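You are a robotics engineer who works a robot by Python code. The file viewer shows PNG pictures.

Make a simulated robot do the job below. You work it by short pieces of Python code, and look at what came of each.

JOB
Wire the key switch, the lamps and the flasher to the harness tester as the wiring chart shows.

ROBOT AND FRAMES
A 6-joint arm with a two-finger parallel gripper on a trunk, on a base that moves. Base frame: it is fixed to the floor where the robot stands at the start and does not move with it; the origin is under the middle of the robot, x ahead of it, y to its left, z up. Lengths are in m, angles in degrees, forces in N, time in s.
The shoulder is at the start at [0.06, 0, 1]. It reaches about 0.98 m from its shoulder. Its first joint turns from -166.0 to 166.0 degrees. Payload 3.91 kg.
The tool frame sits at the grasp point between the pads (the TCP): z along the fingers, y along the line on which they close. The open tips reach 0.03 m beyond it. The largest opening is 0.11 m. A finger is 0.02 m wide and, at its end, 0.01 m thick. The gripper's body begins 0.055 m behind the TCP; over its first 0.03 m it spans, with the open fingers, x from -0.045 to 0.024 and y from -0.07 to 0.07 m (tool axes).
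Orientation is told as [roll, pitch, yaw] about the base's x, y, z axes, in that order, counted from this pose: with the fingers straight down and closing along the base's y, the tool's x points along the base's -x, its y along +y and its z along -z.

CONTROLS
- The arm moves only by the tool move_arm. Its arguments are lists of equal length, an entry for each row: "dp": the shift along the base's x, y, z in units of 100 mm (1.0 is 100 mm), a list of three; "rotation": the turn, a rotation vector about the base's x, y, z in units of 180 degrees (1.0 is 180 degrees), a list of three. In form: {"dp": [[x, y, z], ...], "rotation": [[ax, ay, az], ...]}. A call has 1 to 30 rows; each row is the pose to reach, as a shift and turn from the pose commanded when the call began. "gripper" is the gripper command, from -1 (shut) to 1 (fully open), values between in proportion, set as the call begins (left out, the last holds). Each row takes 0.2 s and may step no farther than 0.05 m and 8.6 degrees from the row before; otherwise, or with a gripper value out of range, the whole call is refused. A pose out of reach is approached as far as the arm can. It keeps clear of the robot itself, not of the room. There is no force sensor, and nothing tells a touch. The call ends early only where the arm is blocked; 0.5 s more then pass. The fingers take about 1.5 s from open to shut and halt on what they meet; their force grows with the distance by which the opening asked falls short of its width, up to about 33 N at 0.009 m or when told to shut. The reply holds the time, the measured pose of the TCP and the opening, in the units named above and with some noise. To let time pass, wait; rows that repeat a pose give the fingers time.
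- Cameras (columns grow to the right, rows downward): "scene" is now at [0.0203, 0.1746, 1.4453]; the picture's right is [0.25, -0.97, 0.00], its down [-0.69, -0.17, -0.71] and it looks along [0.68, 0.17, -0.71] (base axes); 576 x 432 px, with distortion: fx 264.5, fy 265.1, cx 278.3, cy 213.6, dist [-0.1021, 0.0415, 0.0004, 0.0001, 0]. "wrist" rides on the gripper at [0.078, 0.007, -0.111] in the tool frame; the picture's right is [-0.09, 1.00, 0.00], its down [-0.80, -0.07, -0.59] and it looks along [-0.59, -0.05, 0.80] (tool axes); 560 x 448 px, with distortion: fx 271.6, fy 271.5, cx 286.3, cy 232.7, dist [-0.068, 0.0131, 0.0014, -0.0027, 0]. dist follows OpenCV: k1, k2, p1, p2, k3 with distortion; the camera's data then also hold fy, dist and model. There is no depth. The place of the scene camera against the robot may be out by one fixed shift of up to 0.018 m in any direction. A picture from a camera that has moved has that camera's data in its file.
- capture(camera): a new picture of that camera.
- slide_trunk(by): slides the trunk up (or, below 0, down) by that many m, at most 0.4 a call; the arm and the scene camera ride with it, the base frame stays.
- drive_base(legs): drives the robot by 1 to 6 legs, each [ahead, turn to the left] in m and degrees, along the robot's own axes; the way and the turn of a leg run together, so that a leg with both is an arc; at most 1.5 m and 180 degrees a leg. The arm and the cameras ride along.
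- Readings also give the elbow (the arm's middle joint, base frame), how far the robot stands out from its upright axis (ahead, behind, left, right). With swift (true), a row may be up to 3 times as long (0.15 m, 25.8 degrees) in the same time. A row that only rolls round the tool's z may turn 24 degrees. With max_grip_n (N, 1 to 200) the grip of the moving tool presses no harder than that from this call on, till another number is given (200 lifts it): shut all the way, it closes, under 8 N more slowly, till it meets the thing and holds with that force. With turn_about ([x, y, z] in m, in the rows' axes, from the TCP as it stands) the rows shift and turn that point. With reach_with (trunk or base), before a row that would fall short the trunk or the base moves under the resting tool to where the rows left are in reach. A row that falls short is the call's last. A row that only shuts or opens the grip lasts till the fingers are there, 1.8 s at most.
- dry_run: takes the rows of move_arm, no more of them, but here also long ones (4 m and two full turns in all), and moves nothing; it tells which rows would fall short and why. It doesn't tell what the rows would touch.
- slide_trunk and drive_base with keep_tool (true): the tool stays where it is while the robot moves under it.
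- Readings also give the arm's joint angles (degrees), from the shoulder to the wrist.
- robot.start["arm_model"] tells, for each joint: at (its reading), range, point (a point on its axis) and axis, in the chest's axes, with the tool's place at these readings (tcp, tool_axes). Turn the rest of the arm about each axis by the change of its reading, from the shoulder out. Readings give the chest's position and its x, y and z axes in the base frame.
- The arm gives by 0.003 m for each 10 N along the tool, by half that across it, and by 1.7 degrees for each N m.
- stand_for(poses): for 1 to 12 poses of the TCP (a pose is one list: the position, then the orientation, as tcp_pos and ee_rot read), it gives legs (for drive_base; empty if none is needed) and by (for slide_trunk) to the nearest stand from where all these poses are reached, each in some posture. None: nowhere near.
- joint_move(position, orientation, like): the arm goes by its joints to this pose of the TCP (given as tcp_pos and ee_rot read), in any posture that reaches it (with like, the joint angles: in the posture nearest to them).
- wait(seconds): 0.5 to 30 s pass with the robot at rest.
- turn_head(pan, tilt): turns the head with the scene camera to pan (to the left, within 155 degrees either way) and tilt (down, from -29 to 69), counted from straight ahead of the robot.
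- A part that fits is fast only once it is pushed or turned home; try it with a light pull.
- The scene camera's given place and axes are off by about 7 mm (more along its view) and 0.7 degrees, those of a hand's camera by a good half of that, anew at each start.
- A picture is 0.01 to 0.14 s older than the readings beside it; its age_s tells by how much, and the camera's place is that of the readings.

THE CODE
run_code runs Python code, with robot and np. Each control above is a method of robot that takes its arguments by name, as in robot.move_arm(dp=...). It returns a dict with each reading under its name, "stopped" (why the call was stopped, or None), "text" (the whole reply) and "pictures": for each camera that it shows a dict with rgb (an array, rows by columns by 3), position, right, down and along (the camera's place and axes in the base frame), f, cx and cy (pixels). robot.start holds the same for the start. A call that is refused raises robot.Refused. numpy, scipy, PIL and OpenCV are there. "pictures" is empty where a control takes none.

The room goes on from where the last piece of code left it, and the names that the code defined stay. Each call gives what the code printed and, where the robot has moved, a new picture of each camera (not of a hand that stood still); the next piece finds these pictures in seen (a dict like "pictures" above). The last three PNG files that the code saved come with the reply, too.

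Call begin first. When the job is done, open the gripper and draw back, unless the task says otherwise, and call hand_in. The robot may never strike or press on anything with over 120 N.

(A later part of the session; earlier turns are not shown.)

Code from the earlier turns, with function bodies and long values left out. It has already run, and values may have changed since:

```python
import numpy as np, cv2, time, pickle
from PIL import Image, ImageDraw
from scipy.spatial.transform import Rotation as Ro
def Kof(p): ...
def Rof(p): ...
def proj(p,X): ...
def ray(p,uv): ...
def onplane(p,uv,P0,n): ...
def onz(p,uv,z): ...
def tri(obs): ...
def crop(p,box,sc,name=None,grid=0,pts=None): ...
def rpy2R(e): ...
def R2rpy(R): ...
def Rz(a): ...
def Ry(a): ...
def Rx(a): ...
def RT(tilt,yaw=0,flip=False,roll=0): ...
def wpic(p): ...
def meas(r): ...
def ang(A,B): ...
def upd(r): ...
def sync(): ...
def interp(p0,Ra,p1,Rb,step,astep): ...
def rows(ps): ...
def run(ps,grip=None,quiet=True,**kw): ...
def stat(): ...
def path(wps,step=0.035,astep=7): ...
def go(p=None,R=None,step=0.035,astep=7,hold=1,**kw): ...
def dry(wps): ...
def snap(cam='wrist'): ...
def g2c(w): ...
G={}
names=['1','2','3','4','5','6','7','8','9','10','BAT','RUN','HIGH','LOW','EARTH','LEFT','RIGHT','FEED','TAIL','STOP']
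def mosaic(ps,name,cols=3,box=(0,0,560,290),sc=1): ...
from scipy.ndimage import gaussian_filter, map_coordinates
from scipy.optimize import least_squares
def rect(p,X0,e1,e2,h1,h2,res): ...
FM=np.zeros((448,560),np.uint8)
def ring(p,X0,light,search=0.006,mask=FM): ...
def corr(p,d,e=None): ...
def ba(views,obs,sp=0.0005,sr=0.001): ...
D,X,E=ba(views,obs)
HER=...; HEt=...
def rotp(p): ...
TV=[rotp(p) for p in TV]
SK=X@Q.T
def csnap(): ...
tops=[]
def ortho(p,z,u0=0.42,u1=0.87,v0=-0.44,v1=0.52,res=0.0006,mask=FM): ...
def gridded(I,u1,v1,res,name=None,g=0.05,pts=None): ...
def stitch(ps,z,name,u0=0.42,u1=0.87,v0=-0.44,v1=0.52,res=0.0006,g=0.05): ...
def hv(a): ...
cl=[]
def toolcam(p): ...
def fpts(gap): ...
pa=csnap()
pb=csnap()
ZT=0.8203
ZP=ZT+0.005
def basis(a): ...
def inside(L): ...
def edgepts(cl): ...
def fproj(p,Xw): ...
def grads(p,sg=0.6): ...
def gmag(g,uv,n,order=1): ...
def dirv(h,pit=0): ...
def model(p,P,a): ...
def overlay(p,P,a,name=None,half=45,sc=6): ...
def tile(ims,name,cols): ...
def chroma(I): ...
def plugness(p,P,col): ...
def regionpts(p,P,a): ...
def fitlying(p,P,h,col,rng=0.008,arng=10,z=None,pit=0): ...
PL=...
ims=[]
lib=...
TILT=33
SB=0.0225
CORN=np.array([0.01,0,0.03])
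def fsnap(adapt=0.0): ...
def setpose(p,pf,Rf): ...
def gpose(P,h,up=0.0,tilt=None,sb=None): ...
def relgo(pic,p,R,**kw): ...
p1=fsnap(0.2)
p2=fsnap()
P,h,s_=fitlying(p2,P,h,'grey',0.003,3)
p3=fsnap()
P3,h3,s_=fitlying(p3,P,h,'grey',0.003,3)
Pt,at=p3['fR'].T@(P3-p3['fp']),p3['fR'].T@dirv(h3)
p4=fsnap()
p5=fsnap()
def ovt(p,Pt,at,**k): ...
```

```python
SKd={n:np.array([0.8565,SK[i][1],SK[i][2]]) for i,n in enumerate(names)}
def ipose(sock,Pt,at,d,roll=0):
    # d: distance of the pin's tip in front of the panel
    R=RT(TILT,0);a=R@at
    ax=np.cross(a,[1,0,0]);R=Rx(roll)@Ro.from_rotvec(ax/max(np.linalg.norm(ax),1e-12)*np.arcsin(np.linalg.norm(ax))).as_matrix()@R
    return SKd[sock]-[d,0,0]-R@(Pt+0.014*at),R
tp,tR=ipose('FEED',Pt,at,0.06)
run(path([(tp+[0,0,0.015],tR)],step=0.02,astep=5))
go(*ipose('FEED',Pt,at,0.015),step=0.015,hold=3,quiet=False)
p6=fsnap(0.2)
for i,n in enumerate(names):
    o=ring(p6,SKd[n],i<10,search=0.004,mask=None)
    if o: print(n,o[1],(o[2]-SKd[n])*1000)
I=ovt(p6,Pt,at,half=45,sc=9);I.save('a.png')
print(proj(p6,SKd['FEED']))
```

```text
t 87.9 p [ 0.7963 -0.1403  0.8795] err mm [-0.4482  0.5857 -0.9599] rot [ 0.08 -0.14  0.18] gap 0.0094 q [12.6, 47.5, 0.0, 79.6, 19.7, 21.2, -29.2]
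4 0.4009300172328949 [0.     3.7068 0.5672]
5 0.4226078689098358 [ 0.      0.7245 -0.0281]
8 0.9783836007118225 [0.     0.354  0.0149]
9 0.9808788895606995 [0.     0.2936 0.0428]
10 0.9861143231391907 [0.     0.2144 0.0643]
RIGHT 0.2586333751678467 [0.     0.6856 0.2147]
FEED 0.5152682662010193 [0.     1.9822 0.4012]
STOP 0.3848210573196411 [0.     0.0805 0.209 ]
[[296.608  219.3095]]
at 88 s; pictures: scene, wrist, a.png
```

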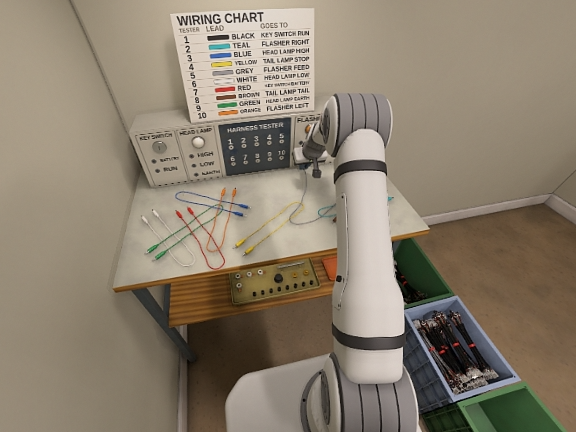

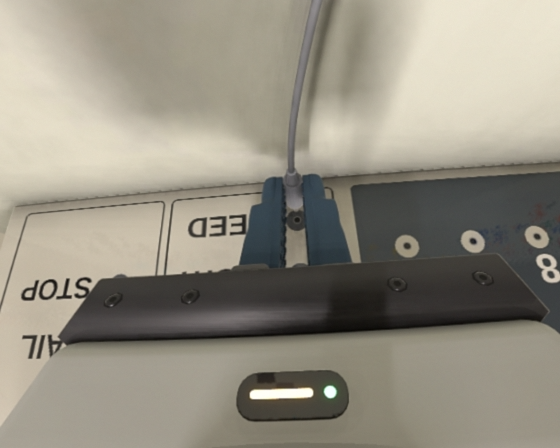

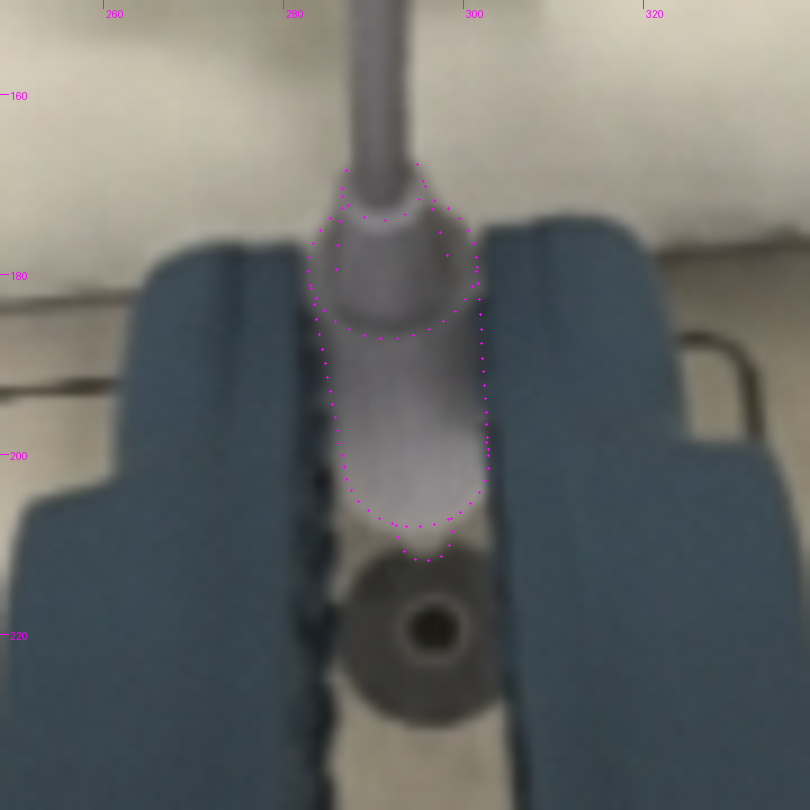

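```python
lib=r'''
PR=0.0004;PV1,PV0,PZ1,PZ0=0.44,-0.39,1.0,0.822
def panel(p,u,mask):
    vs=np.arange(PV1,PV0,-PR);zs=np.arange(PZ1,PZ0,-PR);Vv,Z=np.meshgrid(vs,zs)
    Xw=np.stack([np.full(Vv.shape,u),Vv,Z],-1);Xc=(Xw-p['position'])@Rof(p)
    uv=np.clip(fproj(p,Xw),-50,1000).astype(np.float32)
    I=cv2.remap(p['rgb'].astype(np.float32).mean(2),uv[...,0],uv[...,1],cv2.INTER_CUBIC)
    ok=(cv2.remap((1-mask).astype(np.uint8),uv[...,0],uv[...,1],cv2.INTER_NEAREST)>0)&(Xc[...,2]>0.55*np.linalg.norm(Xc,axis=-1))&(uv[...,0]>2)&(uv[...,0]<557)&(uv[...,1]>2)
    d=Xw-p['position'];r=np.linalg.norm(d,axis=-1)
    return I,ok,r*r/np.abs(d[...,0])
FMC=np.zeros((448,560),np.uint8)
cv2.fillPoly(FMC,[np.array([(0,276),(100,276),(228,266),(240,240),(246,203),(258,198),(260,172),(326,168),(329,195),(340,197),(356,259),(505,250),(560,248),(560,448),(0,448)])],1)
FMO=np.zeros((448,560),np.uint8)
cv2.fillPoly(FMO,[np.array([(0,276),(100,276),(205,266),(222,240),(230,203),(243,200),(247,174),(338,168),(343,195),(355,195),(378,259),(505,250),(560,248),(560,448),(0,448)])],1)
def ploc(p,mask=None,search=0.005,verbose=False):
    mask=(FMC if p['gap']<0.012 else FMO) if mask is None else mask
    I,ok,_=panel(p,UP,mask);H=16;S=int(search/PR);obsv=[]
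    okk=cv2.erode(ok.astype(np.uint8),np.ones((2*H+5,2*H+5),np.uint8))
    for x,y in FEAT:
        if not okk[y,x] or y<H+S or y+H+S>=I.shape[0] or x<H+S or x+H+S>=I.shape[1]: continue
        C=cv2.matchTemplate(I[y-H-S:y+H+S+1,x-H-S:x+H+S+1],PAN[y-H:y+H+1,x-H:x+H+1],cv2.TM_CCOEFF_NORMED)
        j,i=np.unravel_index(C.argmax(),C.shape)
        if C[j,i]<0.9 or min(i,j)==0 or max(i,j)==2*S: continue
        di=.5*(C[j,i-1]-C[j,i+1])/(C[j,i-1]-2*C[j,i]+C[j,i+1]);dj=.5*(C[j-1,i]-C[j+1,i])/(C[j-1,i]-2*C[j,i]+C[j+1,i])
        obsv.append(([UP,PV1-x*PR,PZ1-y*PR],fproj(p,np.array([UP,PV1-(x+i+di-S)*PR,PZ1-(y+j+dj-S)*PR]))))
    if len(obsv)<3: q=dict(p);q['n']=len(obsv);return q
    Xs=np.array([o[0] for o in obsv]);U=np.array([o[1] for o in obsv])
    mk=lambda x:setpose(p,p['fp']+x[:3],Ro.from_rotvec(x[3:]).as_matrix()@p['fR'])
    f=lambda x:np.r_[((fproj(mk(x),Xs)-U)/0.25).ravel(),x[:3]/0.002,x[3:]/0.002]
    s=least_squares(f,np.zeros(6),loss='soft_l1',x_scale=0.001);q=mk(s.x);q['n']=len(obsv)
    if verbose: print('ploc n',len(obsv),'rms',round(np.sqrt(np.mean(s.fun[:-6]**2))*.25,2),'d mm',(s.x[:3]*1000).round(2),'deg',np.degrees(s.x[3:]).round(2))
    return q
def hole(p,X0,light,search=0.003):
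    res=0.0002;T=0.0036
    I,uv=rect(p,X0,[0,-1,0],[0,0,-1],T+search,T+search,res);g=I.astype(np.float32).mean(2)
    a=np.arange(-T,T+1e-9,res);A,B=np.meshgrid(a,a);r=np.hypot(A,B)
    t=gaussian_filter(np.where(r<0.0018,0.1,0.7) if light else np.where(r<0.0018,0.1,np.where(r<0.0026,0.4,0.3)),2).astype(np.float32)
    C=cv2.matchTemplate(g,t,cv2.TM_CCOEFF_NORMED);j,i=np.unravel_index(C.argmax(),C.shape)
    return np.array([0,-(i*res-search),-(j*res-search)]),float(C[j,i])
'''
open('lib7.py','w').write(lib); exec(lib)
FM2=cv2.dilate(FM,np.ones((5,5),np.uint8))
for u in (0.8555,0.8565,0.8575,0.8585):
    sc=[]
    for a,b in((4,12),(6,13),(3,17),(7,18),(16,19)):
        A,oa,_=panel(TV[a],u,FM2);B,ob,_=panel(TV[b],u,FM2);m=cv2.erode((oa&ob).astype(np.uint8),np.ones((15,15)))>0;m[:110]=False
        A-=gaussian_filter(A,8);B-=gaussian_filter(B,8);sc.append(np.corrcoef(A[m],B[m])[0,1])
    print(u,np.round(sc,4))
UP=0.8568
num=0;den=0
for p in TV:
    I,ok,r=panel(p,UP,FM2);w=cv2.distanceTransform(ok.astype(np.uint8),cv2.DIST_L2,3).clip(0,25)/25/r**6;num=num+I*w;den=den+w
PAN=(num/np.maximum(den,1e-9)).astype(np.float32)
FEAT=cv2.goodFeaturesToTrack(PAN,600,0.02,16,blockSize=15).reshape(-1,2).astype(int)
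FEAT=FEAT[FEAT[:,1]>95]
I=cv2.cvtColor(PAN.clip(0,255).astype(np.uint8),cv2.COLOR_GRAY2RGB)
for x,y in FEAT: cv2.circle(I,(int(x),int(y)),2,(255,0,255),-1)
Image.fromarray(I).save('a.png')
t0=time.time();q6=ploc(p6,verbose=True);print(time.time()-t0,hole(q6,SKd['FEED'],False))
def tipof(q,Pt,at): return q['fp']+q['fR']@(Pt+0.014*at)
print((tipof(q6,Pt,at)-SKd['FEED'])*1000,q6['fR']@at)
```

```text
0.8555 [0.9342 0.9246 0.9264 0.8928 0.8837]
0.8565 [0.9415 0.9325 0.9412 0.9635 0.9365]
0.8575 [0.9366 0.9222 0.8789 0.8929 0.8918]
0.8585 [0.9204 0.8952 0.7536 0.7059 0.7616]
ploc n 15 rms 0.08 d mm [ 0.66 -0.21 -0.43] deg [0.03 0.   0.03]
0.38785862922668457 (array([ 0., -0., -0.]), 0.926284909248352)
[-14.681    0.0733  -0.7406] [1.     0.0032 0.0018]
at 88 s; pictures: none, as the robot has not moved
```

```python
def look(sock,verbose=True):
    q=ploc(fsnap());e=tipof(q,Pt,at)-SKd[sock]
    c=q['cp']+q['cR']@(Pt+0.014*at)-SKd[sock]
    if verbose: print('n',q['n'],'tip',(e*1000).round(2),'cmd-true',((c-e)*1000).round(2),'axis',np.degrees(q['fR']@at)[1:].round(2),'gap',q['gap'])
    return q,e
def adv(e,d,step=0.005,hold=2,lat=1.0):
    dd=np.array([-d-e[0],-e[1]*lat,-e[2]*lat]);go(G['p']+dd,step=step,hold=hold)
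e=tipof(q6,Pt,at)-SKd['FEED']
adv(e,0.003);q7,e=look('FEED')
adv(e,0.003);q7,e=look('FEED')
adv(e,-0.004,step=0.002);q8,e=look('FEED')
tile([ovt(q7,Pt,at,half=35,sc=8),ovt(q8,Pt,at,half=35,sc=8)],'a.png',2)
```

```text
n 15 tip [-3.23  0.27  0.49] cmd-true [-0.19 -0.27  0.16] axis [0.15 0.11] gap 0.0094
n 15 tip [-2.75  0.34 -0.16] cmd-true [-0.44 -0.61  0.32] axis [0.17 0.11] gap 0.0094
n 15 tip [ 3.7   0.07 -0.19] cmd-true [-0.14 -0.68  0.51] axis [0.32 0.09] gap 0.0093
at 91 s; pictures: scene, wrist, a.png
```

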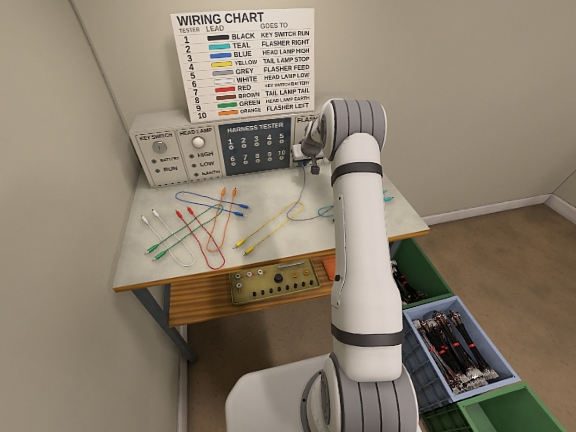

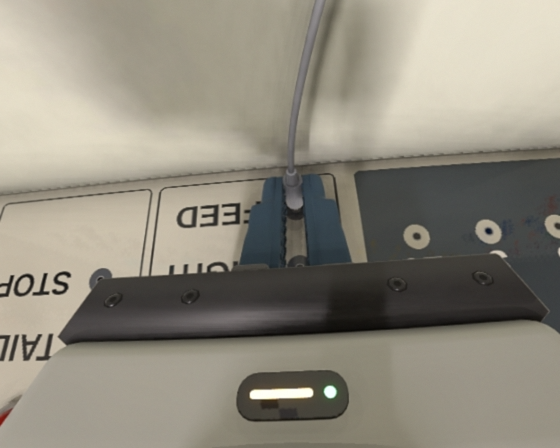

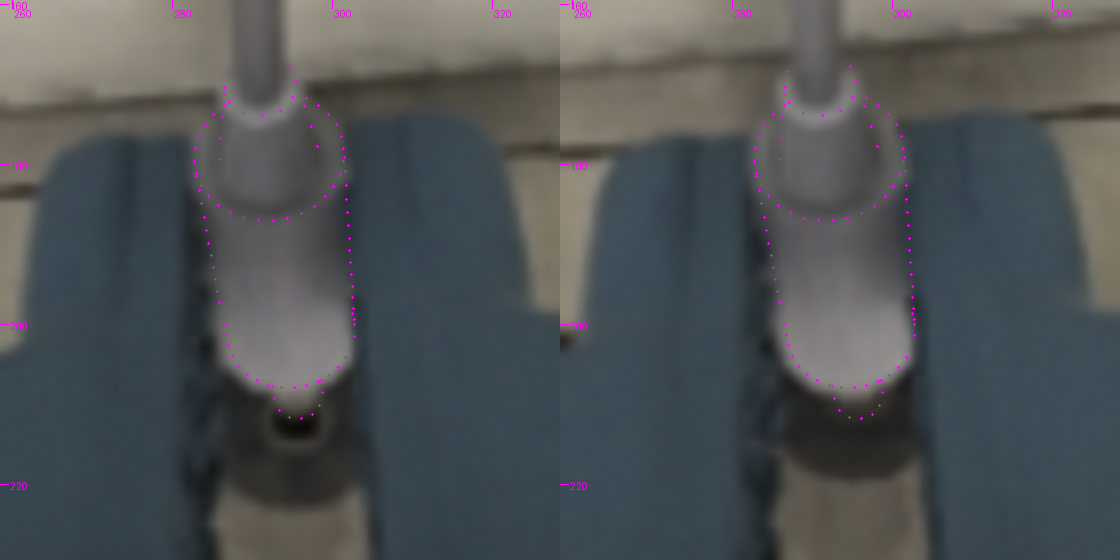

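```python
for k in range(7):
    go(G['p']+[0.002,0,0],step=0.002,hold=2);q8,e=look('FEED')
    c=q8['cp']+q8['cR']@(Pt+0.014*at)-SKd['FEED']
    if c[0]-e[0]>0.0032: break
ovt(q8,Pt,at,half=35,sc=8,name='a.png')
```

```text
n 16 tip [ 4.9   0.09 -0.19] cmd-true [ 0.65 -0.7   0.5 ] axis [0.22 0.03] gap 0.0093
n 17 tip [ 7.23  0.07 -0.16] cmd-true [ 0.32 -0.68  0.48] axis [0.25 0.04] gap 0.0093
n 17 tip [ 8.69  0.08 -0.16] cmd-true [ 0.87 -0.69  0.48] axis [ 0.29 -0.06] gap 0.0093
n 18 tip [ 9.59  0.08 -0.11] cmd-true [ 1.97 -0.69  0.43] axis [ 0.11 -0.19] gap 0.0091
n 18 tip [10.34  0.08 -0.14] cmd-true [ 3.21 -0.69  0.46] axis [ 0.3  -0.35] gap 0.0091
at 95 s; pictures: scene, wrist, a.png
```

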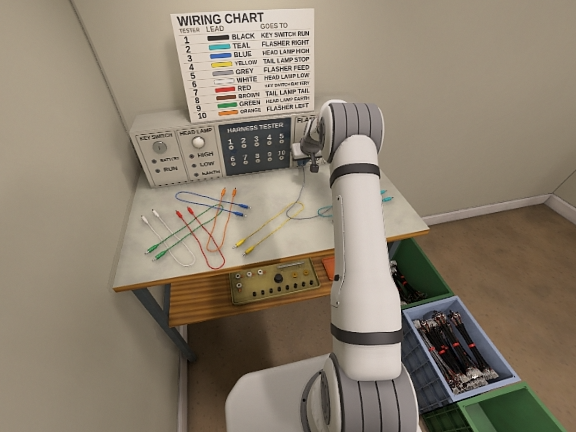

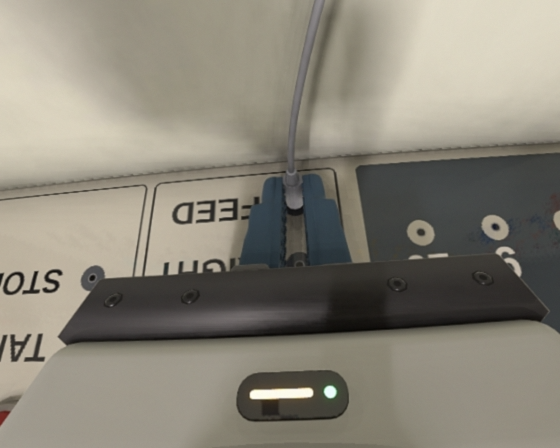

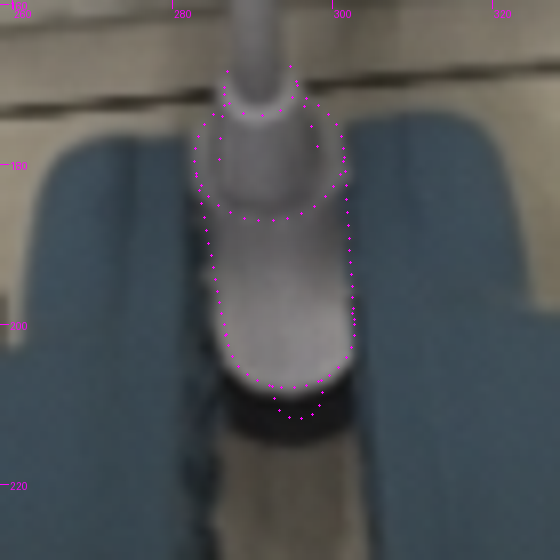

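```python
ims=[]
for k in range(6):
    go(G['p']+[0.0015,0,0],step=0.002,hold=2);q8,e=look('FEED');ims.append(ovt(q8,Pt,at,half=30,sc=6))
    c=q8['cp']+q8['cR']@(Pt+0.014*at)-SKd['FEED']
    if c[0]-e[0]>0.006: break
tile(ims,'a.png',3)
```

```text
n 18 tip [12.57  0.07 -0.17] cmd-true [ 2.48 -0.68  0.49] axis [ 0.22 -0.28] gap 0.0094
n 18 tip [14.73  0.05 -0.2 ] cmd-true [ 1.82 -0.66  0.51] axis [ 0.22 -0.25] gap 0.0094
n 19 tip [14.75  0.06 -0.22] cmd-true [ 3.3  -0.67  0.54] axis [ 0.19 -0.37] gap 0.0094
n 18 tip [14.74  0.07 -0.26] cmd-true [ 4.81 -0.68  0.58] axis [ 0.17 -0.47] gap 0.0094
n 18 tip [14.79  0.08 -0.39] cmd-true [ 6.27 -0.69  0.71] axis [ 0.18 -0.65] gap 0.0094
at 98 s; pictures: scene, wrist, a.png
```

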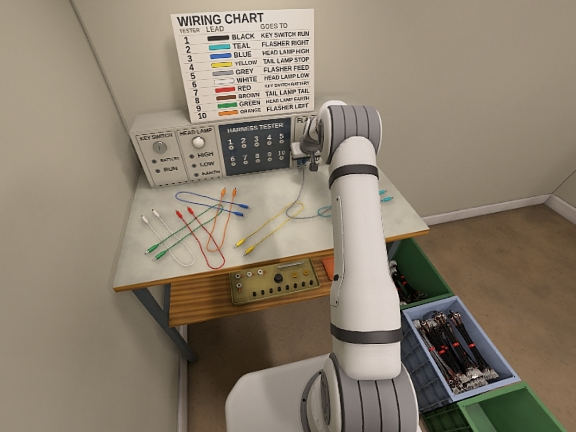

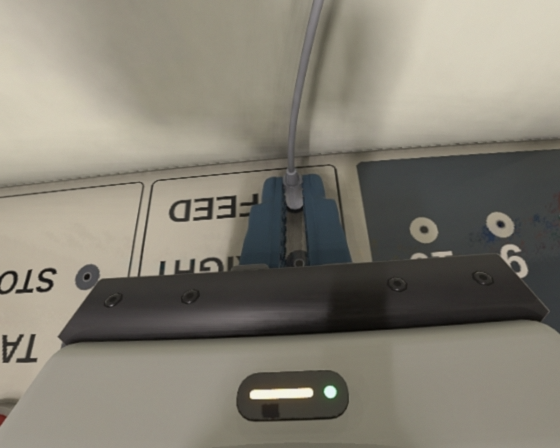

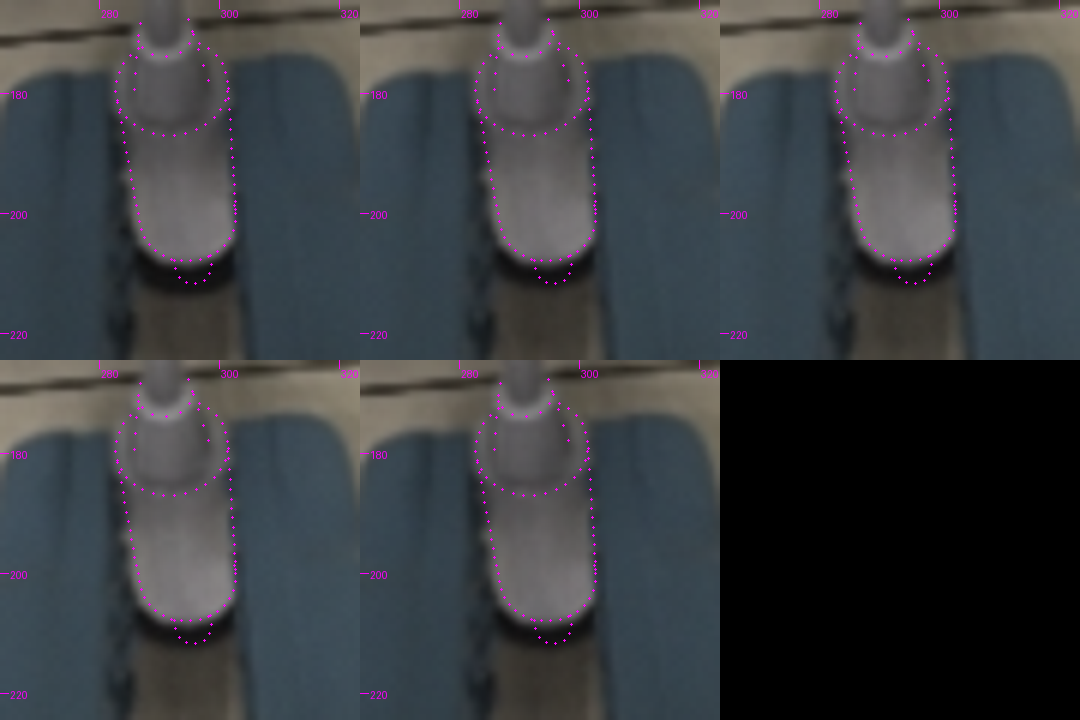

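```python
go(G['p']+[-0.0065,0,0],step=0.002,hold=2);q8,e=look('FEED')
go(G['p']+[-0.001,0,0],step=0.002,hold=2);q8,e=look('FEED')
go(G['p']+[0.0012,0,0],step=0.002,hold=1)
go(grip=g2c(0.022),hold=5);q9,e=look('FEED')
go(G['p']+[-0.012,0,0.025],step=0.008,hold=0)
go(G['p']+[-0.04,0,0.05],step=0.02,hold=2)
q10=ploc(fsnap(0.2),verbose=True)
tile([overlay(q,SKd['FEED'],dirv(0),half=35,sc=7) for q in(q9,q10)],'a.png',2)
```

```text
n 18 tip [14.74  0.07 -0.29] cmd-true [-0.18 -0.68  0.61] axis [ 0.15 -0.06] gap 0.0094
n 18 tip [14.73  0.07 -0.26] cmd-true [-1.18 -0.68  0.58] axis [ 0.15 -0.03] gap 0.0094
n 16 tip [15.94 -0.14 -0.6 ] cmd-true [-1.18 -0.47  0.92] axis [ 0.2  -0.08] gap 0.0221
ploc n 90 rms 0.08 d mm [0.54 0.16 0.04] deg [-0.01  0.06 -0.02]
at 105 s; pictures: scene, wrist, a.png
```

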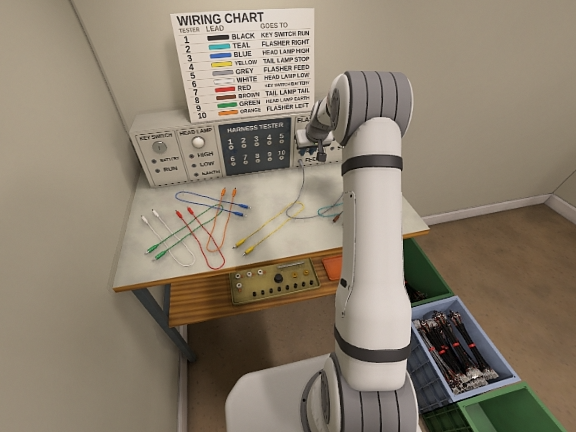

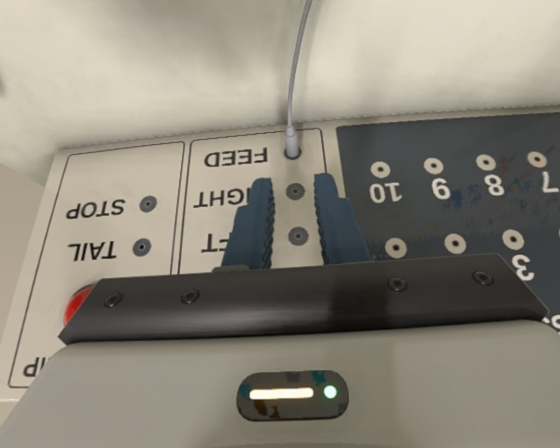

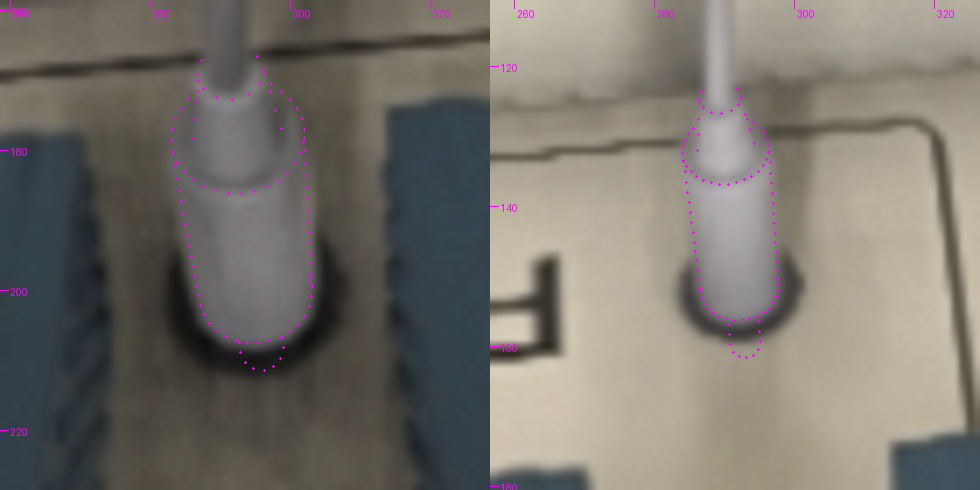

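```python
def safe(wps,**kw):
    d=dry(wps)['text']
    if 'every row' not in d: print(d); raise RuntimeError('dry')
    k={a:kw.pop(a) for a in('step','astep') if a in kw};hold=kw.pop('hold',2)
    ps=path(wps,**k);return run(ps+[ps[-1]]*hold,**kw)
def upose(X,yaw,tilt=0,up=0):
    R=RT(tilt,yaw);c=np.array([X[0],X[1],ZT+up+0.01*np.sin(np.radians(abs(tilt)))])
    return c-R@np.array([0,0,0.03]),R
def topview(p,X,half=0.06,z=None,res=0.0002,name=None,pts=None):
    I,ok,_=ortho(p,ZT+0.002 if z is None else z,X[0]-half,X[0]+half,X[1]-half,X[1]+half,res,mask=None);I[~ok]=0
    return gridded(I,X[0]+half,X[1]+half,res,name,g=0.02,pts=pts)
U=[0.788,0.339]
safe([([0.72,-0.05,1.0],RT(25)),([0.72,0.3,0.98],RT(15)),upose(U,0,8,0.04)],grip=g2c(0.022))
stat();p=ploc(fsnap(0.2),verbose=True)
topview(p,U,name='a.png',pts=[U])
```

```text
would fall short: row 3 (row 3: the arm is stretched; short by 0.008 m and 0.0 degrees; the last pose is in reach with the trunk moved by 0.1 m; with reach_with the robot looks for a place from which the rows are in reach)
Traceback (most recent call last):
  File "code26", line 14, in <module>
    safe([([0.72,-0.05,1.0],RT(25)),([0.72,0.3,0.98],RT(15)),upose(U,0,8,0.04)],grip=g2c(0.022))
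    ~~~~^^^^^^^^^^^^^^^^^^^^^^^^^^^^^^^^^^^^^^^^^^^^^^^^^^^^^^^^^^^^^^^^^^^^^^^^^^^^^^^^^^^^^^^^
  File "code26", line 4, in safe
    if 'every row' not in d: print(d); raise RuntimeError('dry')
                                       ^^^^^^^^^^^^^^^^^^^^^^^^^
RuntimeError: dry
at 105 s; pictures: scene, wrist
```

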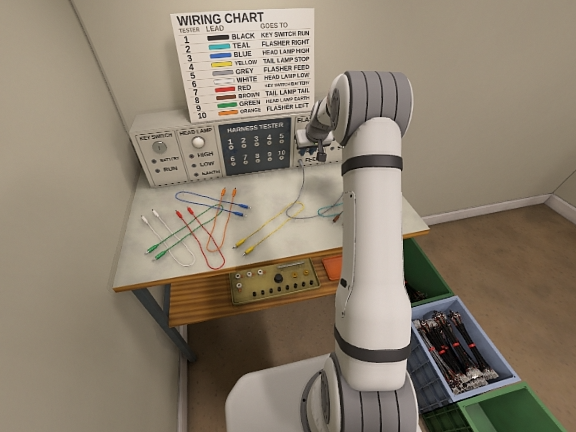

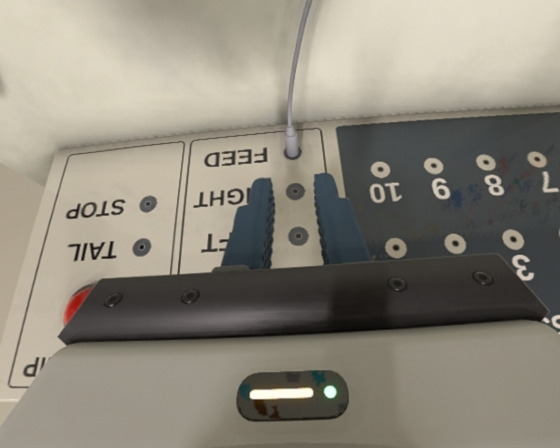

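```python
safe([([0.62,0.05,1.02],RT(30))])
r=robot.drive_base(legs=[[0.08,0]]);print(r['text']);upd(r);sync()
go(hold=2)
for k in range(3):
    go(G['p']+[0.0,0.04,-0.01],hold=3)
    p=ploc(fsnap(0.5),verbose=True);print((p['cp']-p['fp'])*1000,np.degrees(Ro.from_matrix(p['cR']@p['fR'].T).as_rotvec()))
```

```text
time: 108.2
tcp_pos: [0.6024, 0.3618, 1.0194]
ee_rot: [0.0, -30.2, 26.6]
finger_gap: 0.0221
joint angles: [-6.5, 14.4, 0.0, 111.1, -7.9, 24.8, 13.0]
elbow: [0.2402, 0.1383, 1.3799]
trunk travel left (down, up): [-0.428, 0.182]
robot x, y, heading: [0.0727, 0.0354, 26.8]
stands out: [0.643, 0.26, 0.263, 0.263]
chest position: [0.0727, 0.0356, 1.0033]
chest axes: [[0.892, 0.452, -0.0005], [-0.452, 0.892, 0.0], [0.0004, 0.0002, 1.0]]
head pan, tilt: [-11.9, 45.0]
ploc n 160 rms 0.08 d mm [-0.21  0.3  -0.89] deg [-0.03  0.07  0.03]
[ 0.3578 -0.1569  0.7253] [ 0.0246 -0.1    -0.0396]
ploc n 154 rms 0.08 d mm [ 0.08  0.   -0.57] deg [-0.02  0.08 -0.05]
[0.1755 0.0577 0.6356] [ 0.0189 -0.0838  0.0181]
ploc n 128 rms 0.08 d mm [ 0.46 -0.61 -0.26] deg [-0.03  0.13 -0.03]
[-0.3529  0.3133  0.2839] [ 0.0158 -0.1248  0.0174]
at 112 s; pictures: scene, wrist
```

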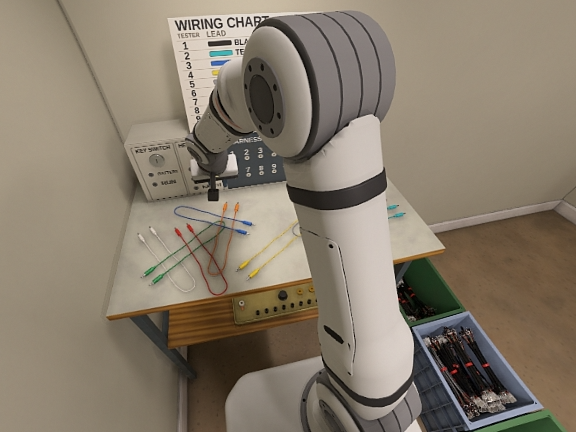

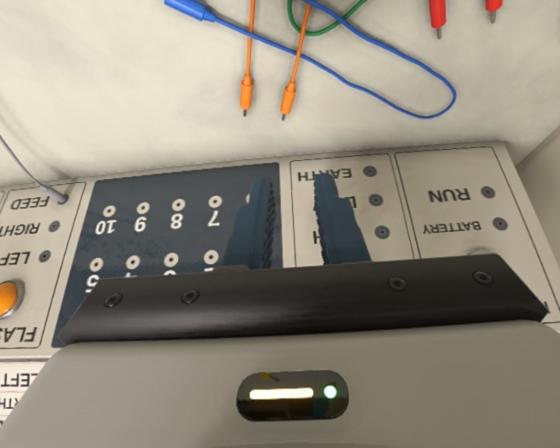

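```python
safe([([0.74,0.32,0.96],RT(12)),upose(U,0,6,0.04)],grip=g2c(0.022))
stat();p=ploc(fsnap(0.2),verbose=True)
I1=topview(p,U,pts=[U])
relgo(p,*upose(U,0,6,0.0),step=0.012,hold=3,quiet=False)
p=fsnap();I2=crop(p,(230,110,360,240),4.6)
tile([I1,I2],'a.png',2)
```

```text
t 114.7 p [0.7857 0.3377 0.8917] err mm [ 0.8657 -1.3075  0.5191] rot [ 0.2   0.1  -0.01] gap 0.0221 q [-28.5, 55.8, 0.0, 55.8, -3.0, 63.2, 29.8]
t 116.1 p [0.7851 0.339  0.8513] err mm [ 0.5015 -0.5766  0.33  ] rot [ 0.28  0.17 -0.04] gap 0.0221 q [-28.6, 58.3, 0.0, 57.2, -3.1, 59.3, 30.2]
at 117 s; pictures: scene, wrist, a.png
```

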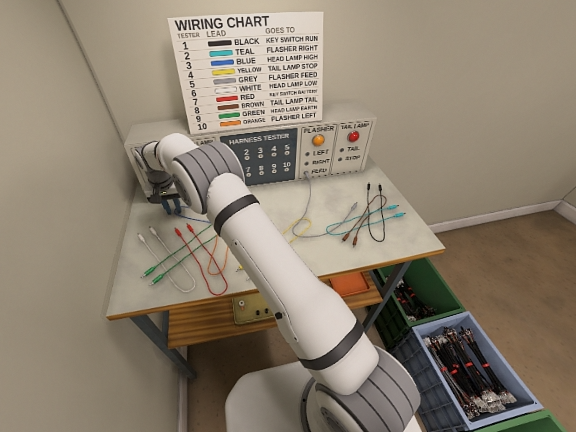

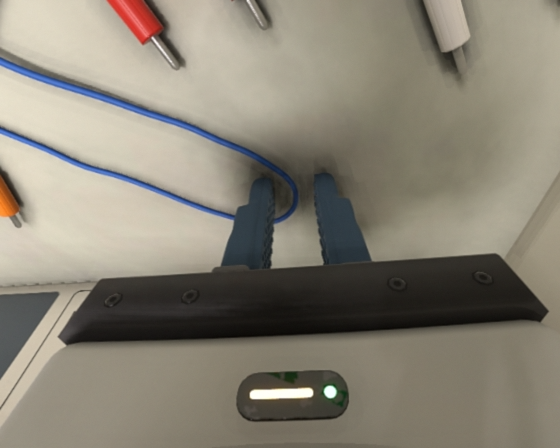

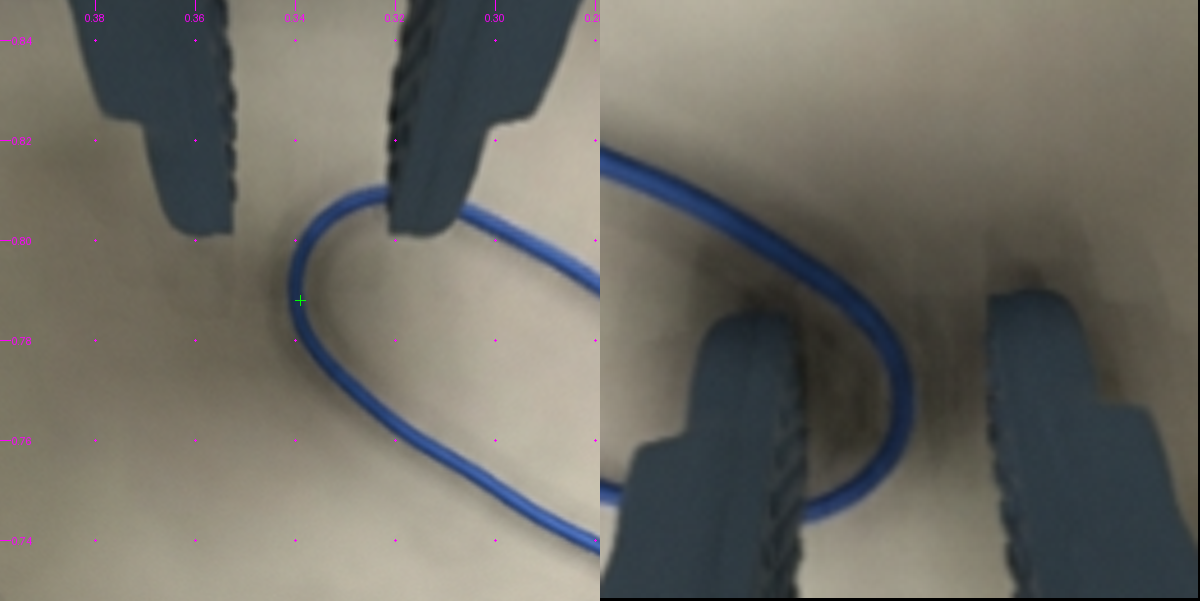

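```python
go(grip=-1,hold=5,quiet=False)
go(G['p']+[-0.005,-0.005,0.02],step=0.007,hold=0)
safe([([0.755,0.29,0.98],RT(6))],step=0.015,hold=3);stat()
def sv(name='a.png',box=(100,130,460,330),sc=4):
    p=snap('scene');crop(p,box,sc,name);return p
sv()
```

```text
t 118.7 p [0.7837 0.339  0.8498] err mm [-0.8853 -0.6595 -1.17  ] rot [ 0.18  0.17 -0.05] gap 0.0021 q [-28.6, 58.2, 0.0, 57.4, -3.1, 59.2, 30.2]
t 123.2 p [0.7551 0.2893 0.9802] err mm [ 0.0931 -0.6876  0.2   ] rot [ 0.1   0.2  -0.12] gap 0.002 q [-26.0, 42.8, 0.0, 66.5, -2.7, 65.4, 27.1]
at 124 s; pictures: scene, wrist, a.png
```

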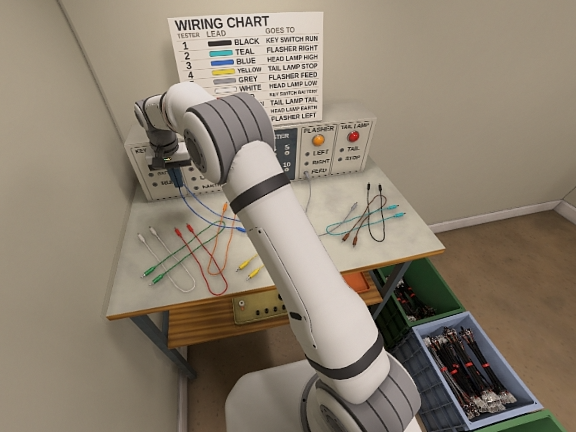

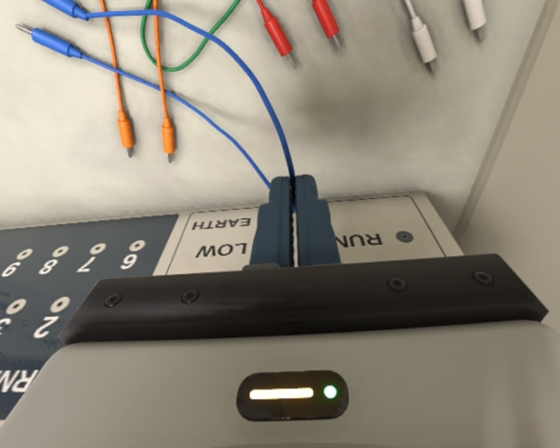

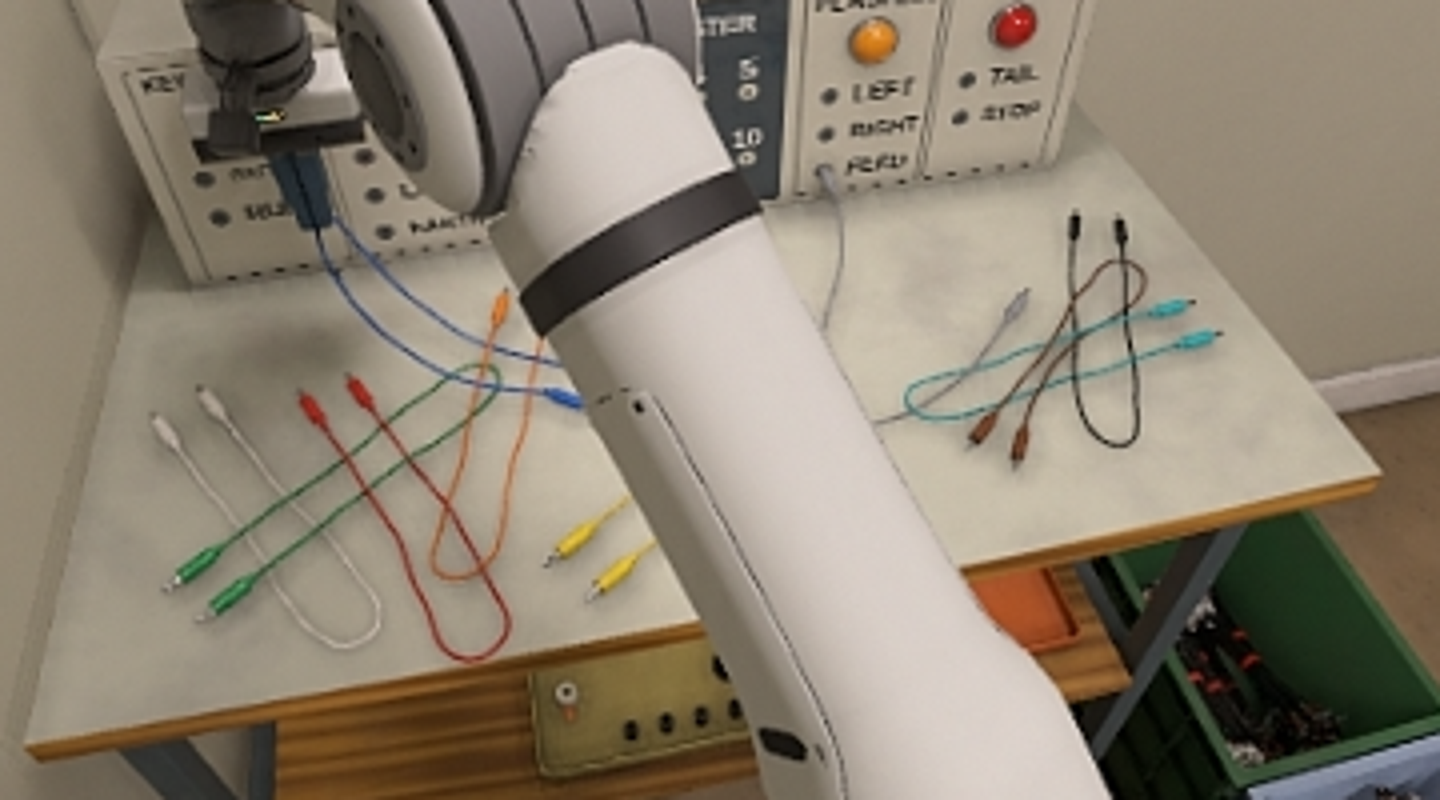

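```python
safe([([0.735,0.23,1.08],RT(3)),([0.71,0.18,1.19],RT(0))],step=0.015,hold=5);stat()
sv()
```

```text
t 128.1 p [0.7111 0.179  1.1906] err mm [ 1.0636 -0.9897  0.6   ] rot [-0.    0.1   0.07] gap 0.002 q [-17.5, 30.0, 0.0, 55.9, 0.1, 94.2, 17.5]
at 129 s; pictures: scene, wrist, a.png
```

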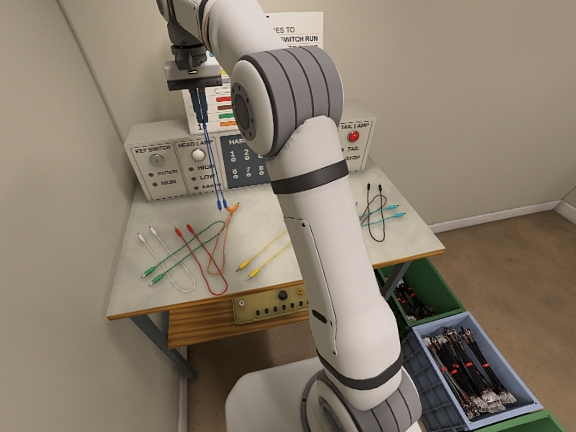

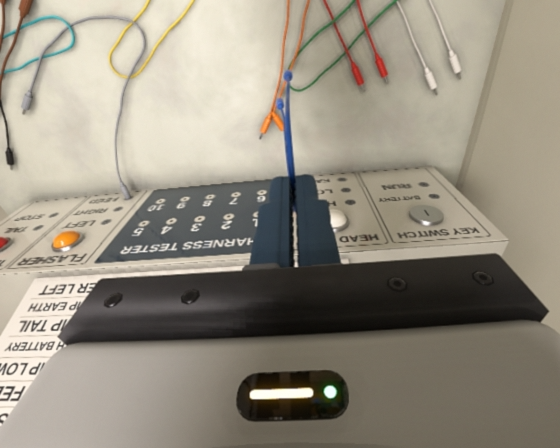

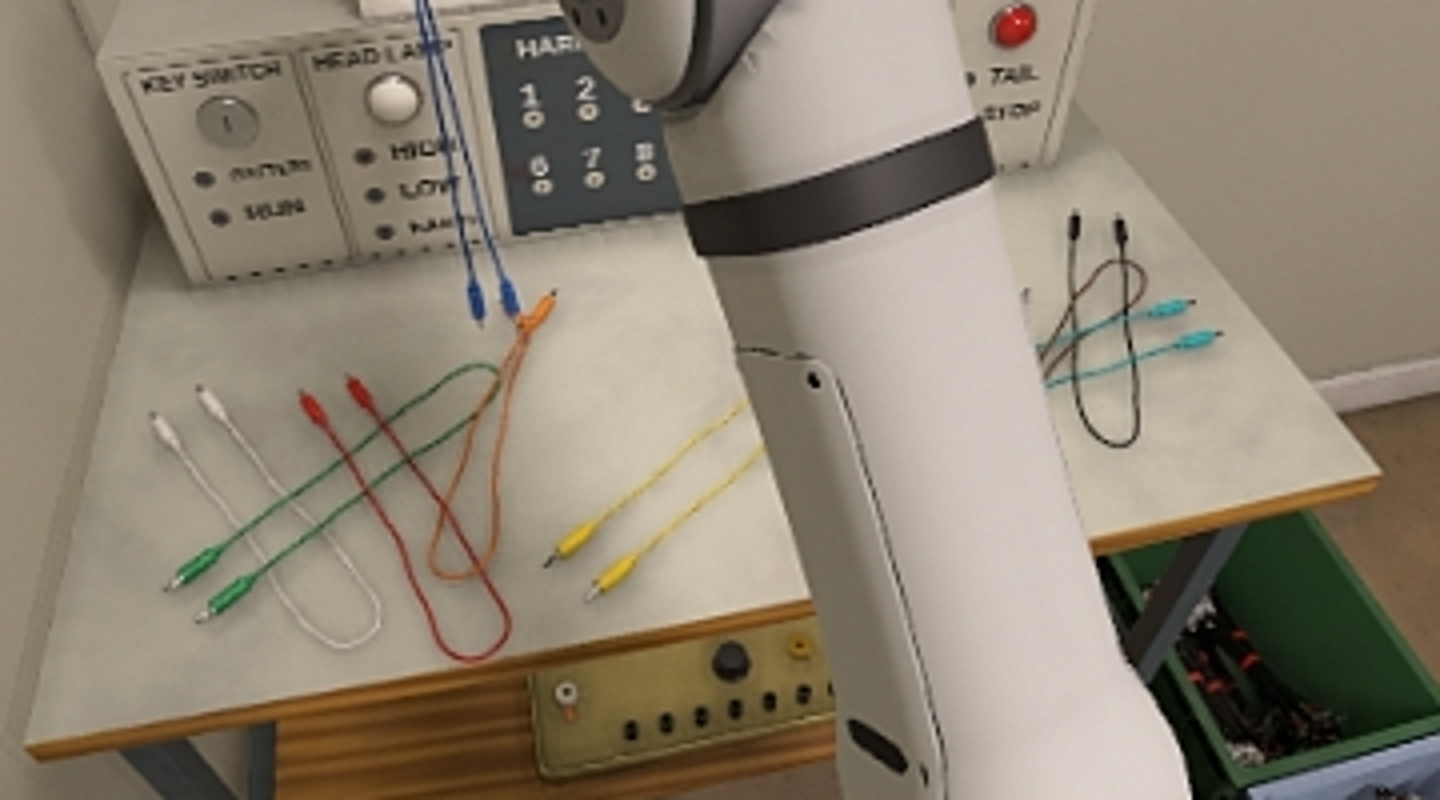

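```python
def laydown(S,hd,yaw,L=0.295,extra=0.0,release=True):
    # pins land near S, the bend is drawn along heading hd
    d=hv(hd);S=np.array([S[0],S[1],0.]);R=RT(0,yaw);Z=lambda x,hh:S+x*d+[0,0,ZT+0.03+hh]
    safe([(Z(-0.01,L+0.04),R)],step=0.02,astep=5,hold=8)
    wps=[(Z(0.0,L),R),(Z(0.04,L-0.02),R),(Z(0.10,L-0.07),R),(Z(L-0.045,0.07),R),(Z(L-0.02+extra,0.02),R),(Z(L-0.015+extra,0.004),R)]
    safe(wps,step=0.012,hold=2)
    if release:
        go(grip=g2c(0.02),hold=4);go(G['p']+[0,0,0.03],step=0.01,hold=0);go(G['p']+[0,0,0.08],hold=1)
laydown([0.575,0.145],-54,36)
safe([([0.60,0.15,1.02],RT(-10))]);tA=fsnap(0.2)
stitch([tA],0.823,'a.png',0.44,0.8,-0.15,0.45,0.0005)
```

```text
at 151 s; pictures: scene, wrist, a.png
```

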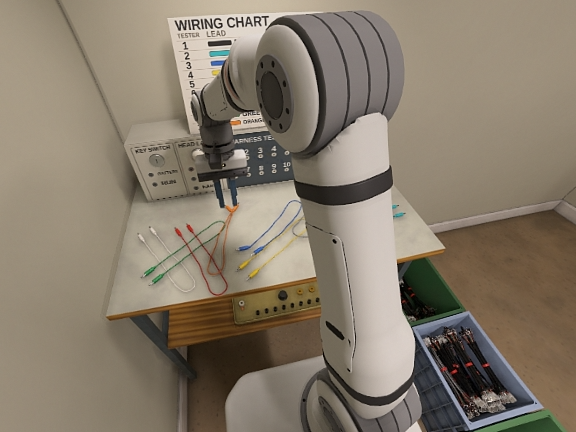

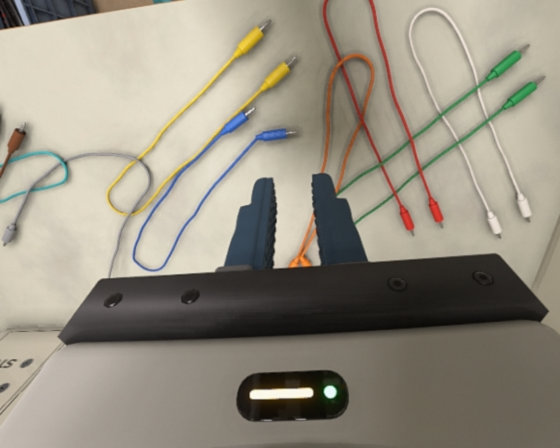

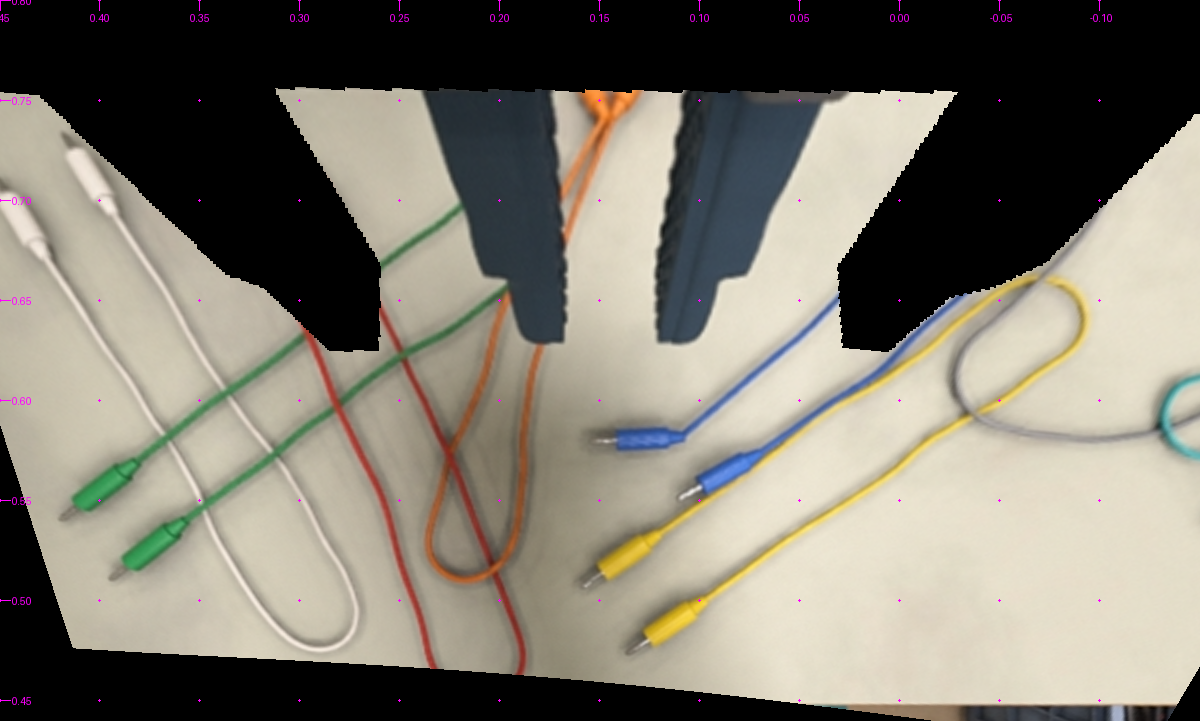

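```python
def pmask(p): return FM if p['gap']>0.1 else (FMC if p['gap']<0.012 else FMO)
def stitch(ps,z,name,u0=0.42,u1=0.87,v0=-0.44,v1=0.52,res=0.0006,g=0.05,pts=None):
    out=None
    for p in ps:
        I,ok,d=ortho(p,z,u0,u1,v0,v1,res,pmask(p)); d=np.where(ok,d,9)
        if out is None: out=I.copy();best=d;out[~ok]=0
        else: m=d<best;out[m]=I[m];best=np.minimum(best,d)
    return gridded(out,u1,v1,res,name,g,pts)
U=[0.708,0.205]
safe([upose(np.array(U)+0.03*hv(-70)[:2],-70,0,0.06)]);p=ploc(fsnap(0.2),verbose=True)
topview(p,U,name='a.png',pts=[U])
```

```text
ploc n 14 rms 0.05 d mm [ 0.91 -0.85  0.02] deg [ 0.01  0.   -0.02]
at 154 s; pictures: scene, wrist, a.png
```

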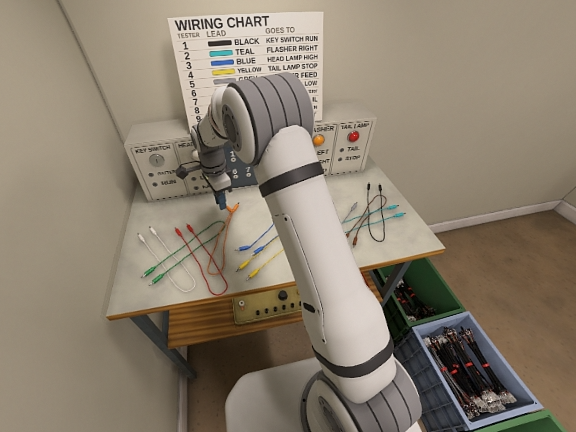

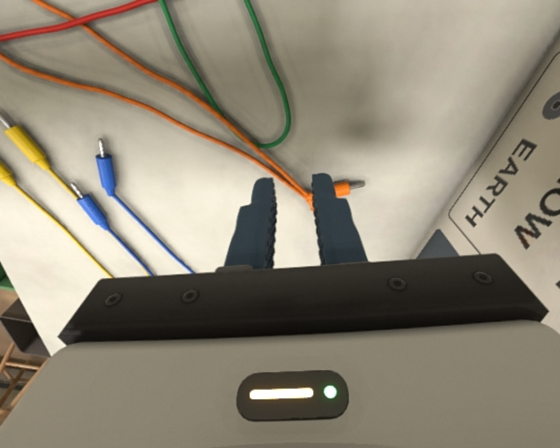

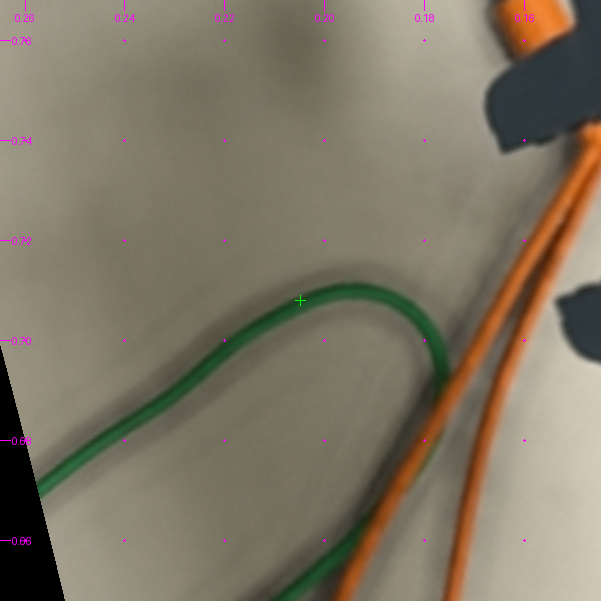

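```python
def ugrab(U,yaw,gap=0.016,tilt=0,z=0.0):
    safe([upose(U,yaw,tilt,0.025)],grip=g2c(gap),hold=4);p=fsnap(0.2)
    if p['fR'][0,2]+(-p['fR'][0,0])>0.3: p=ploc(p)
    relgo(p,*upose(U,yaw,tilt,z),step=0.008,hold=2)
    p=fsnap();I=crop(p,(230,120,360,250),4)
    go(grip=-1,hold=4);print('gap',G['gap'])
    go(G['p']+[0,0,0.02],step=0.007,hold=0)
    return I
I=ugrab([0.7095,0.196],-88)
safe([([0.70,0.21,1.0],RT(0,-88))],step=0.012,hold=2);a=snap('scene')
safe([([0.69,0.22,1.2],RT(0,-88))],step=0.012,hold=5);stat();b=snap('scene')
tile([I,crop(a,(110,130,290,310),3),crop(b,(110,130,290,310),3)],'a.png',3)
```

```text
gap 0.0021
t 168.5 p [0.6919 0.22   1.2016] err mm [ 1.8904 -0.0244  1.6   ] rot [-0.1  -0.   -0.03] gap 0.0021 q [-21.9, 29.3, 0.0, 55.2, -0.1, 95.5, 109.9]
at 169 s; pictures: scene, wrist, a.png
```

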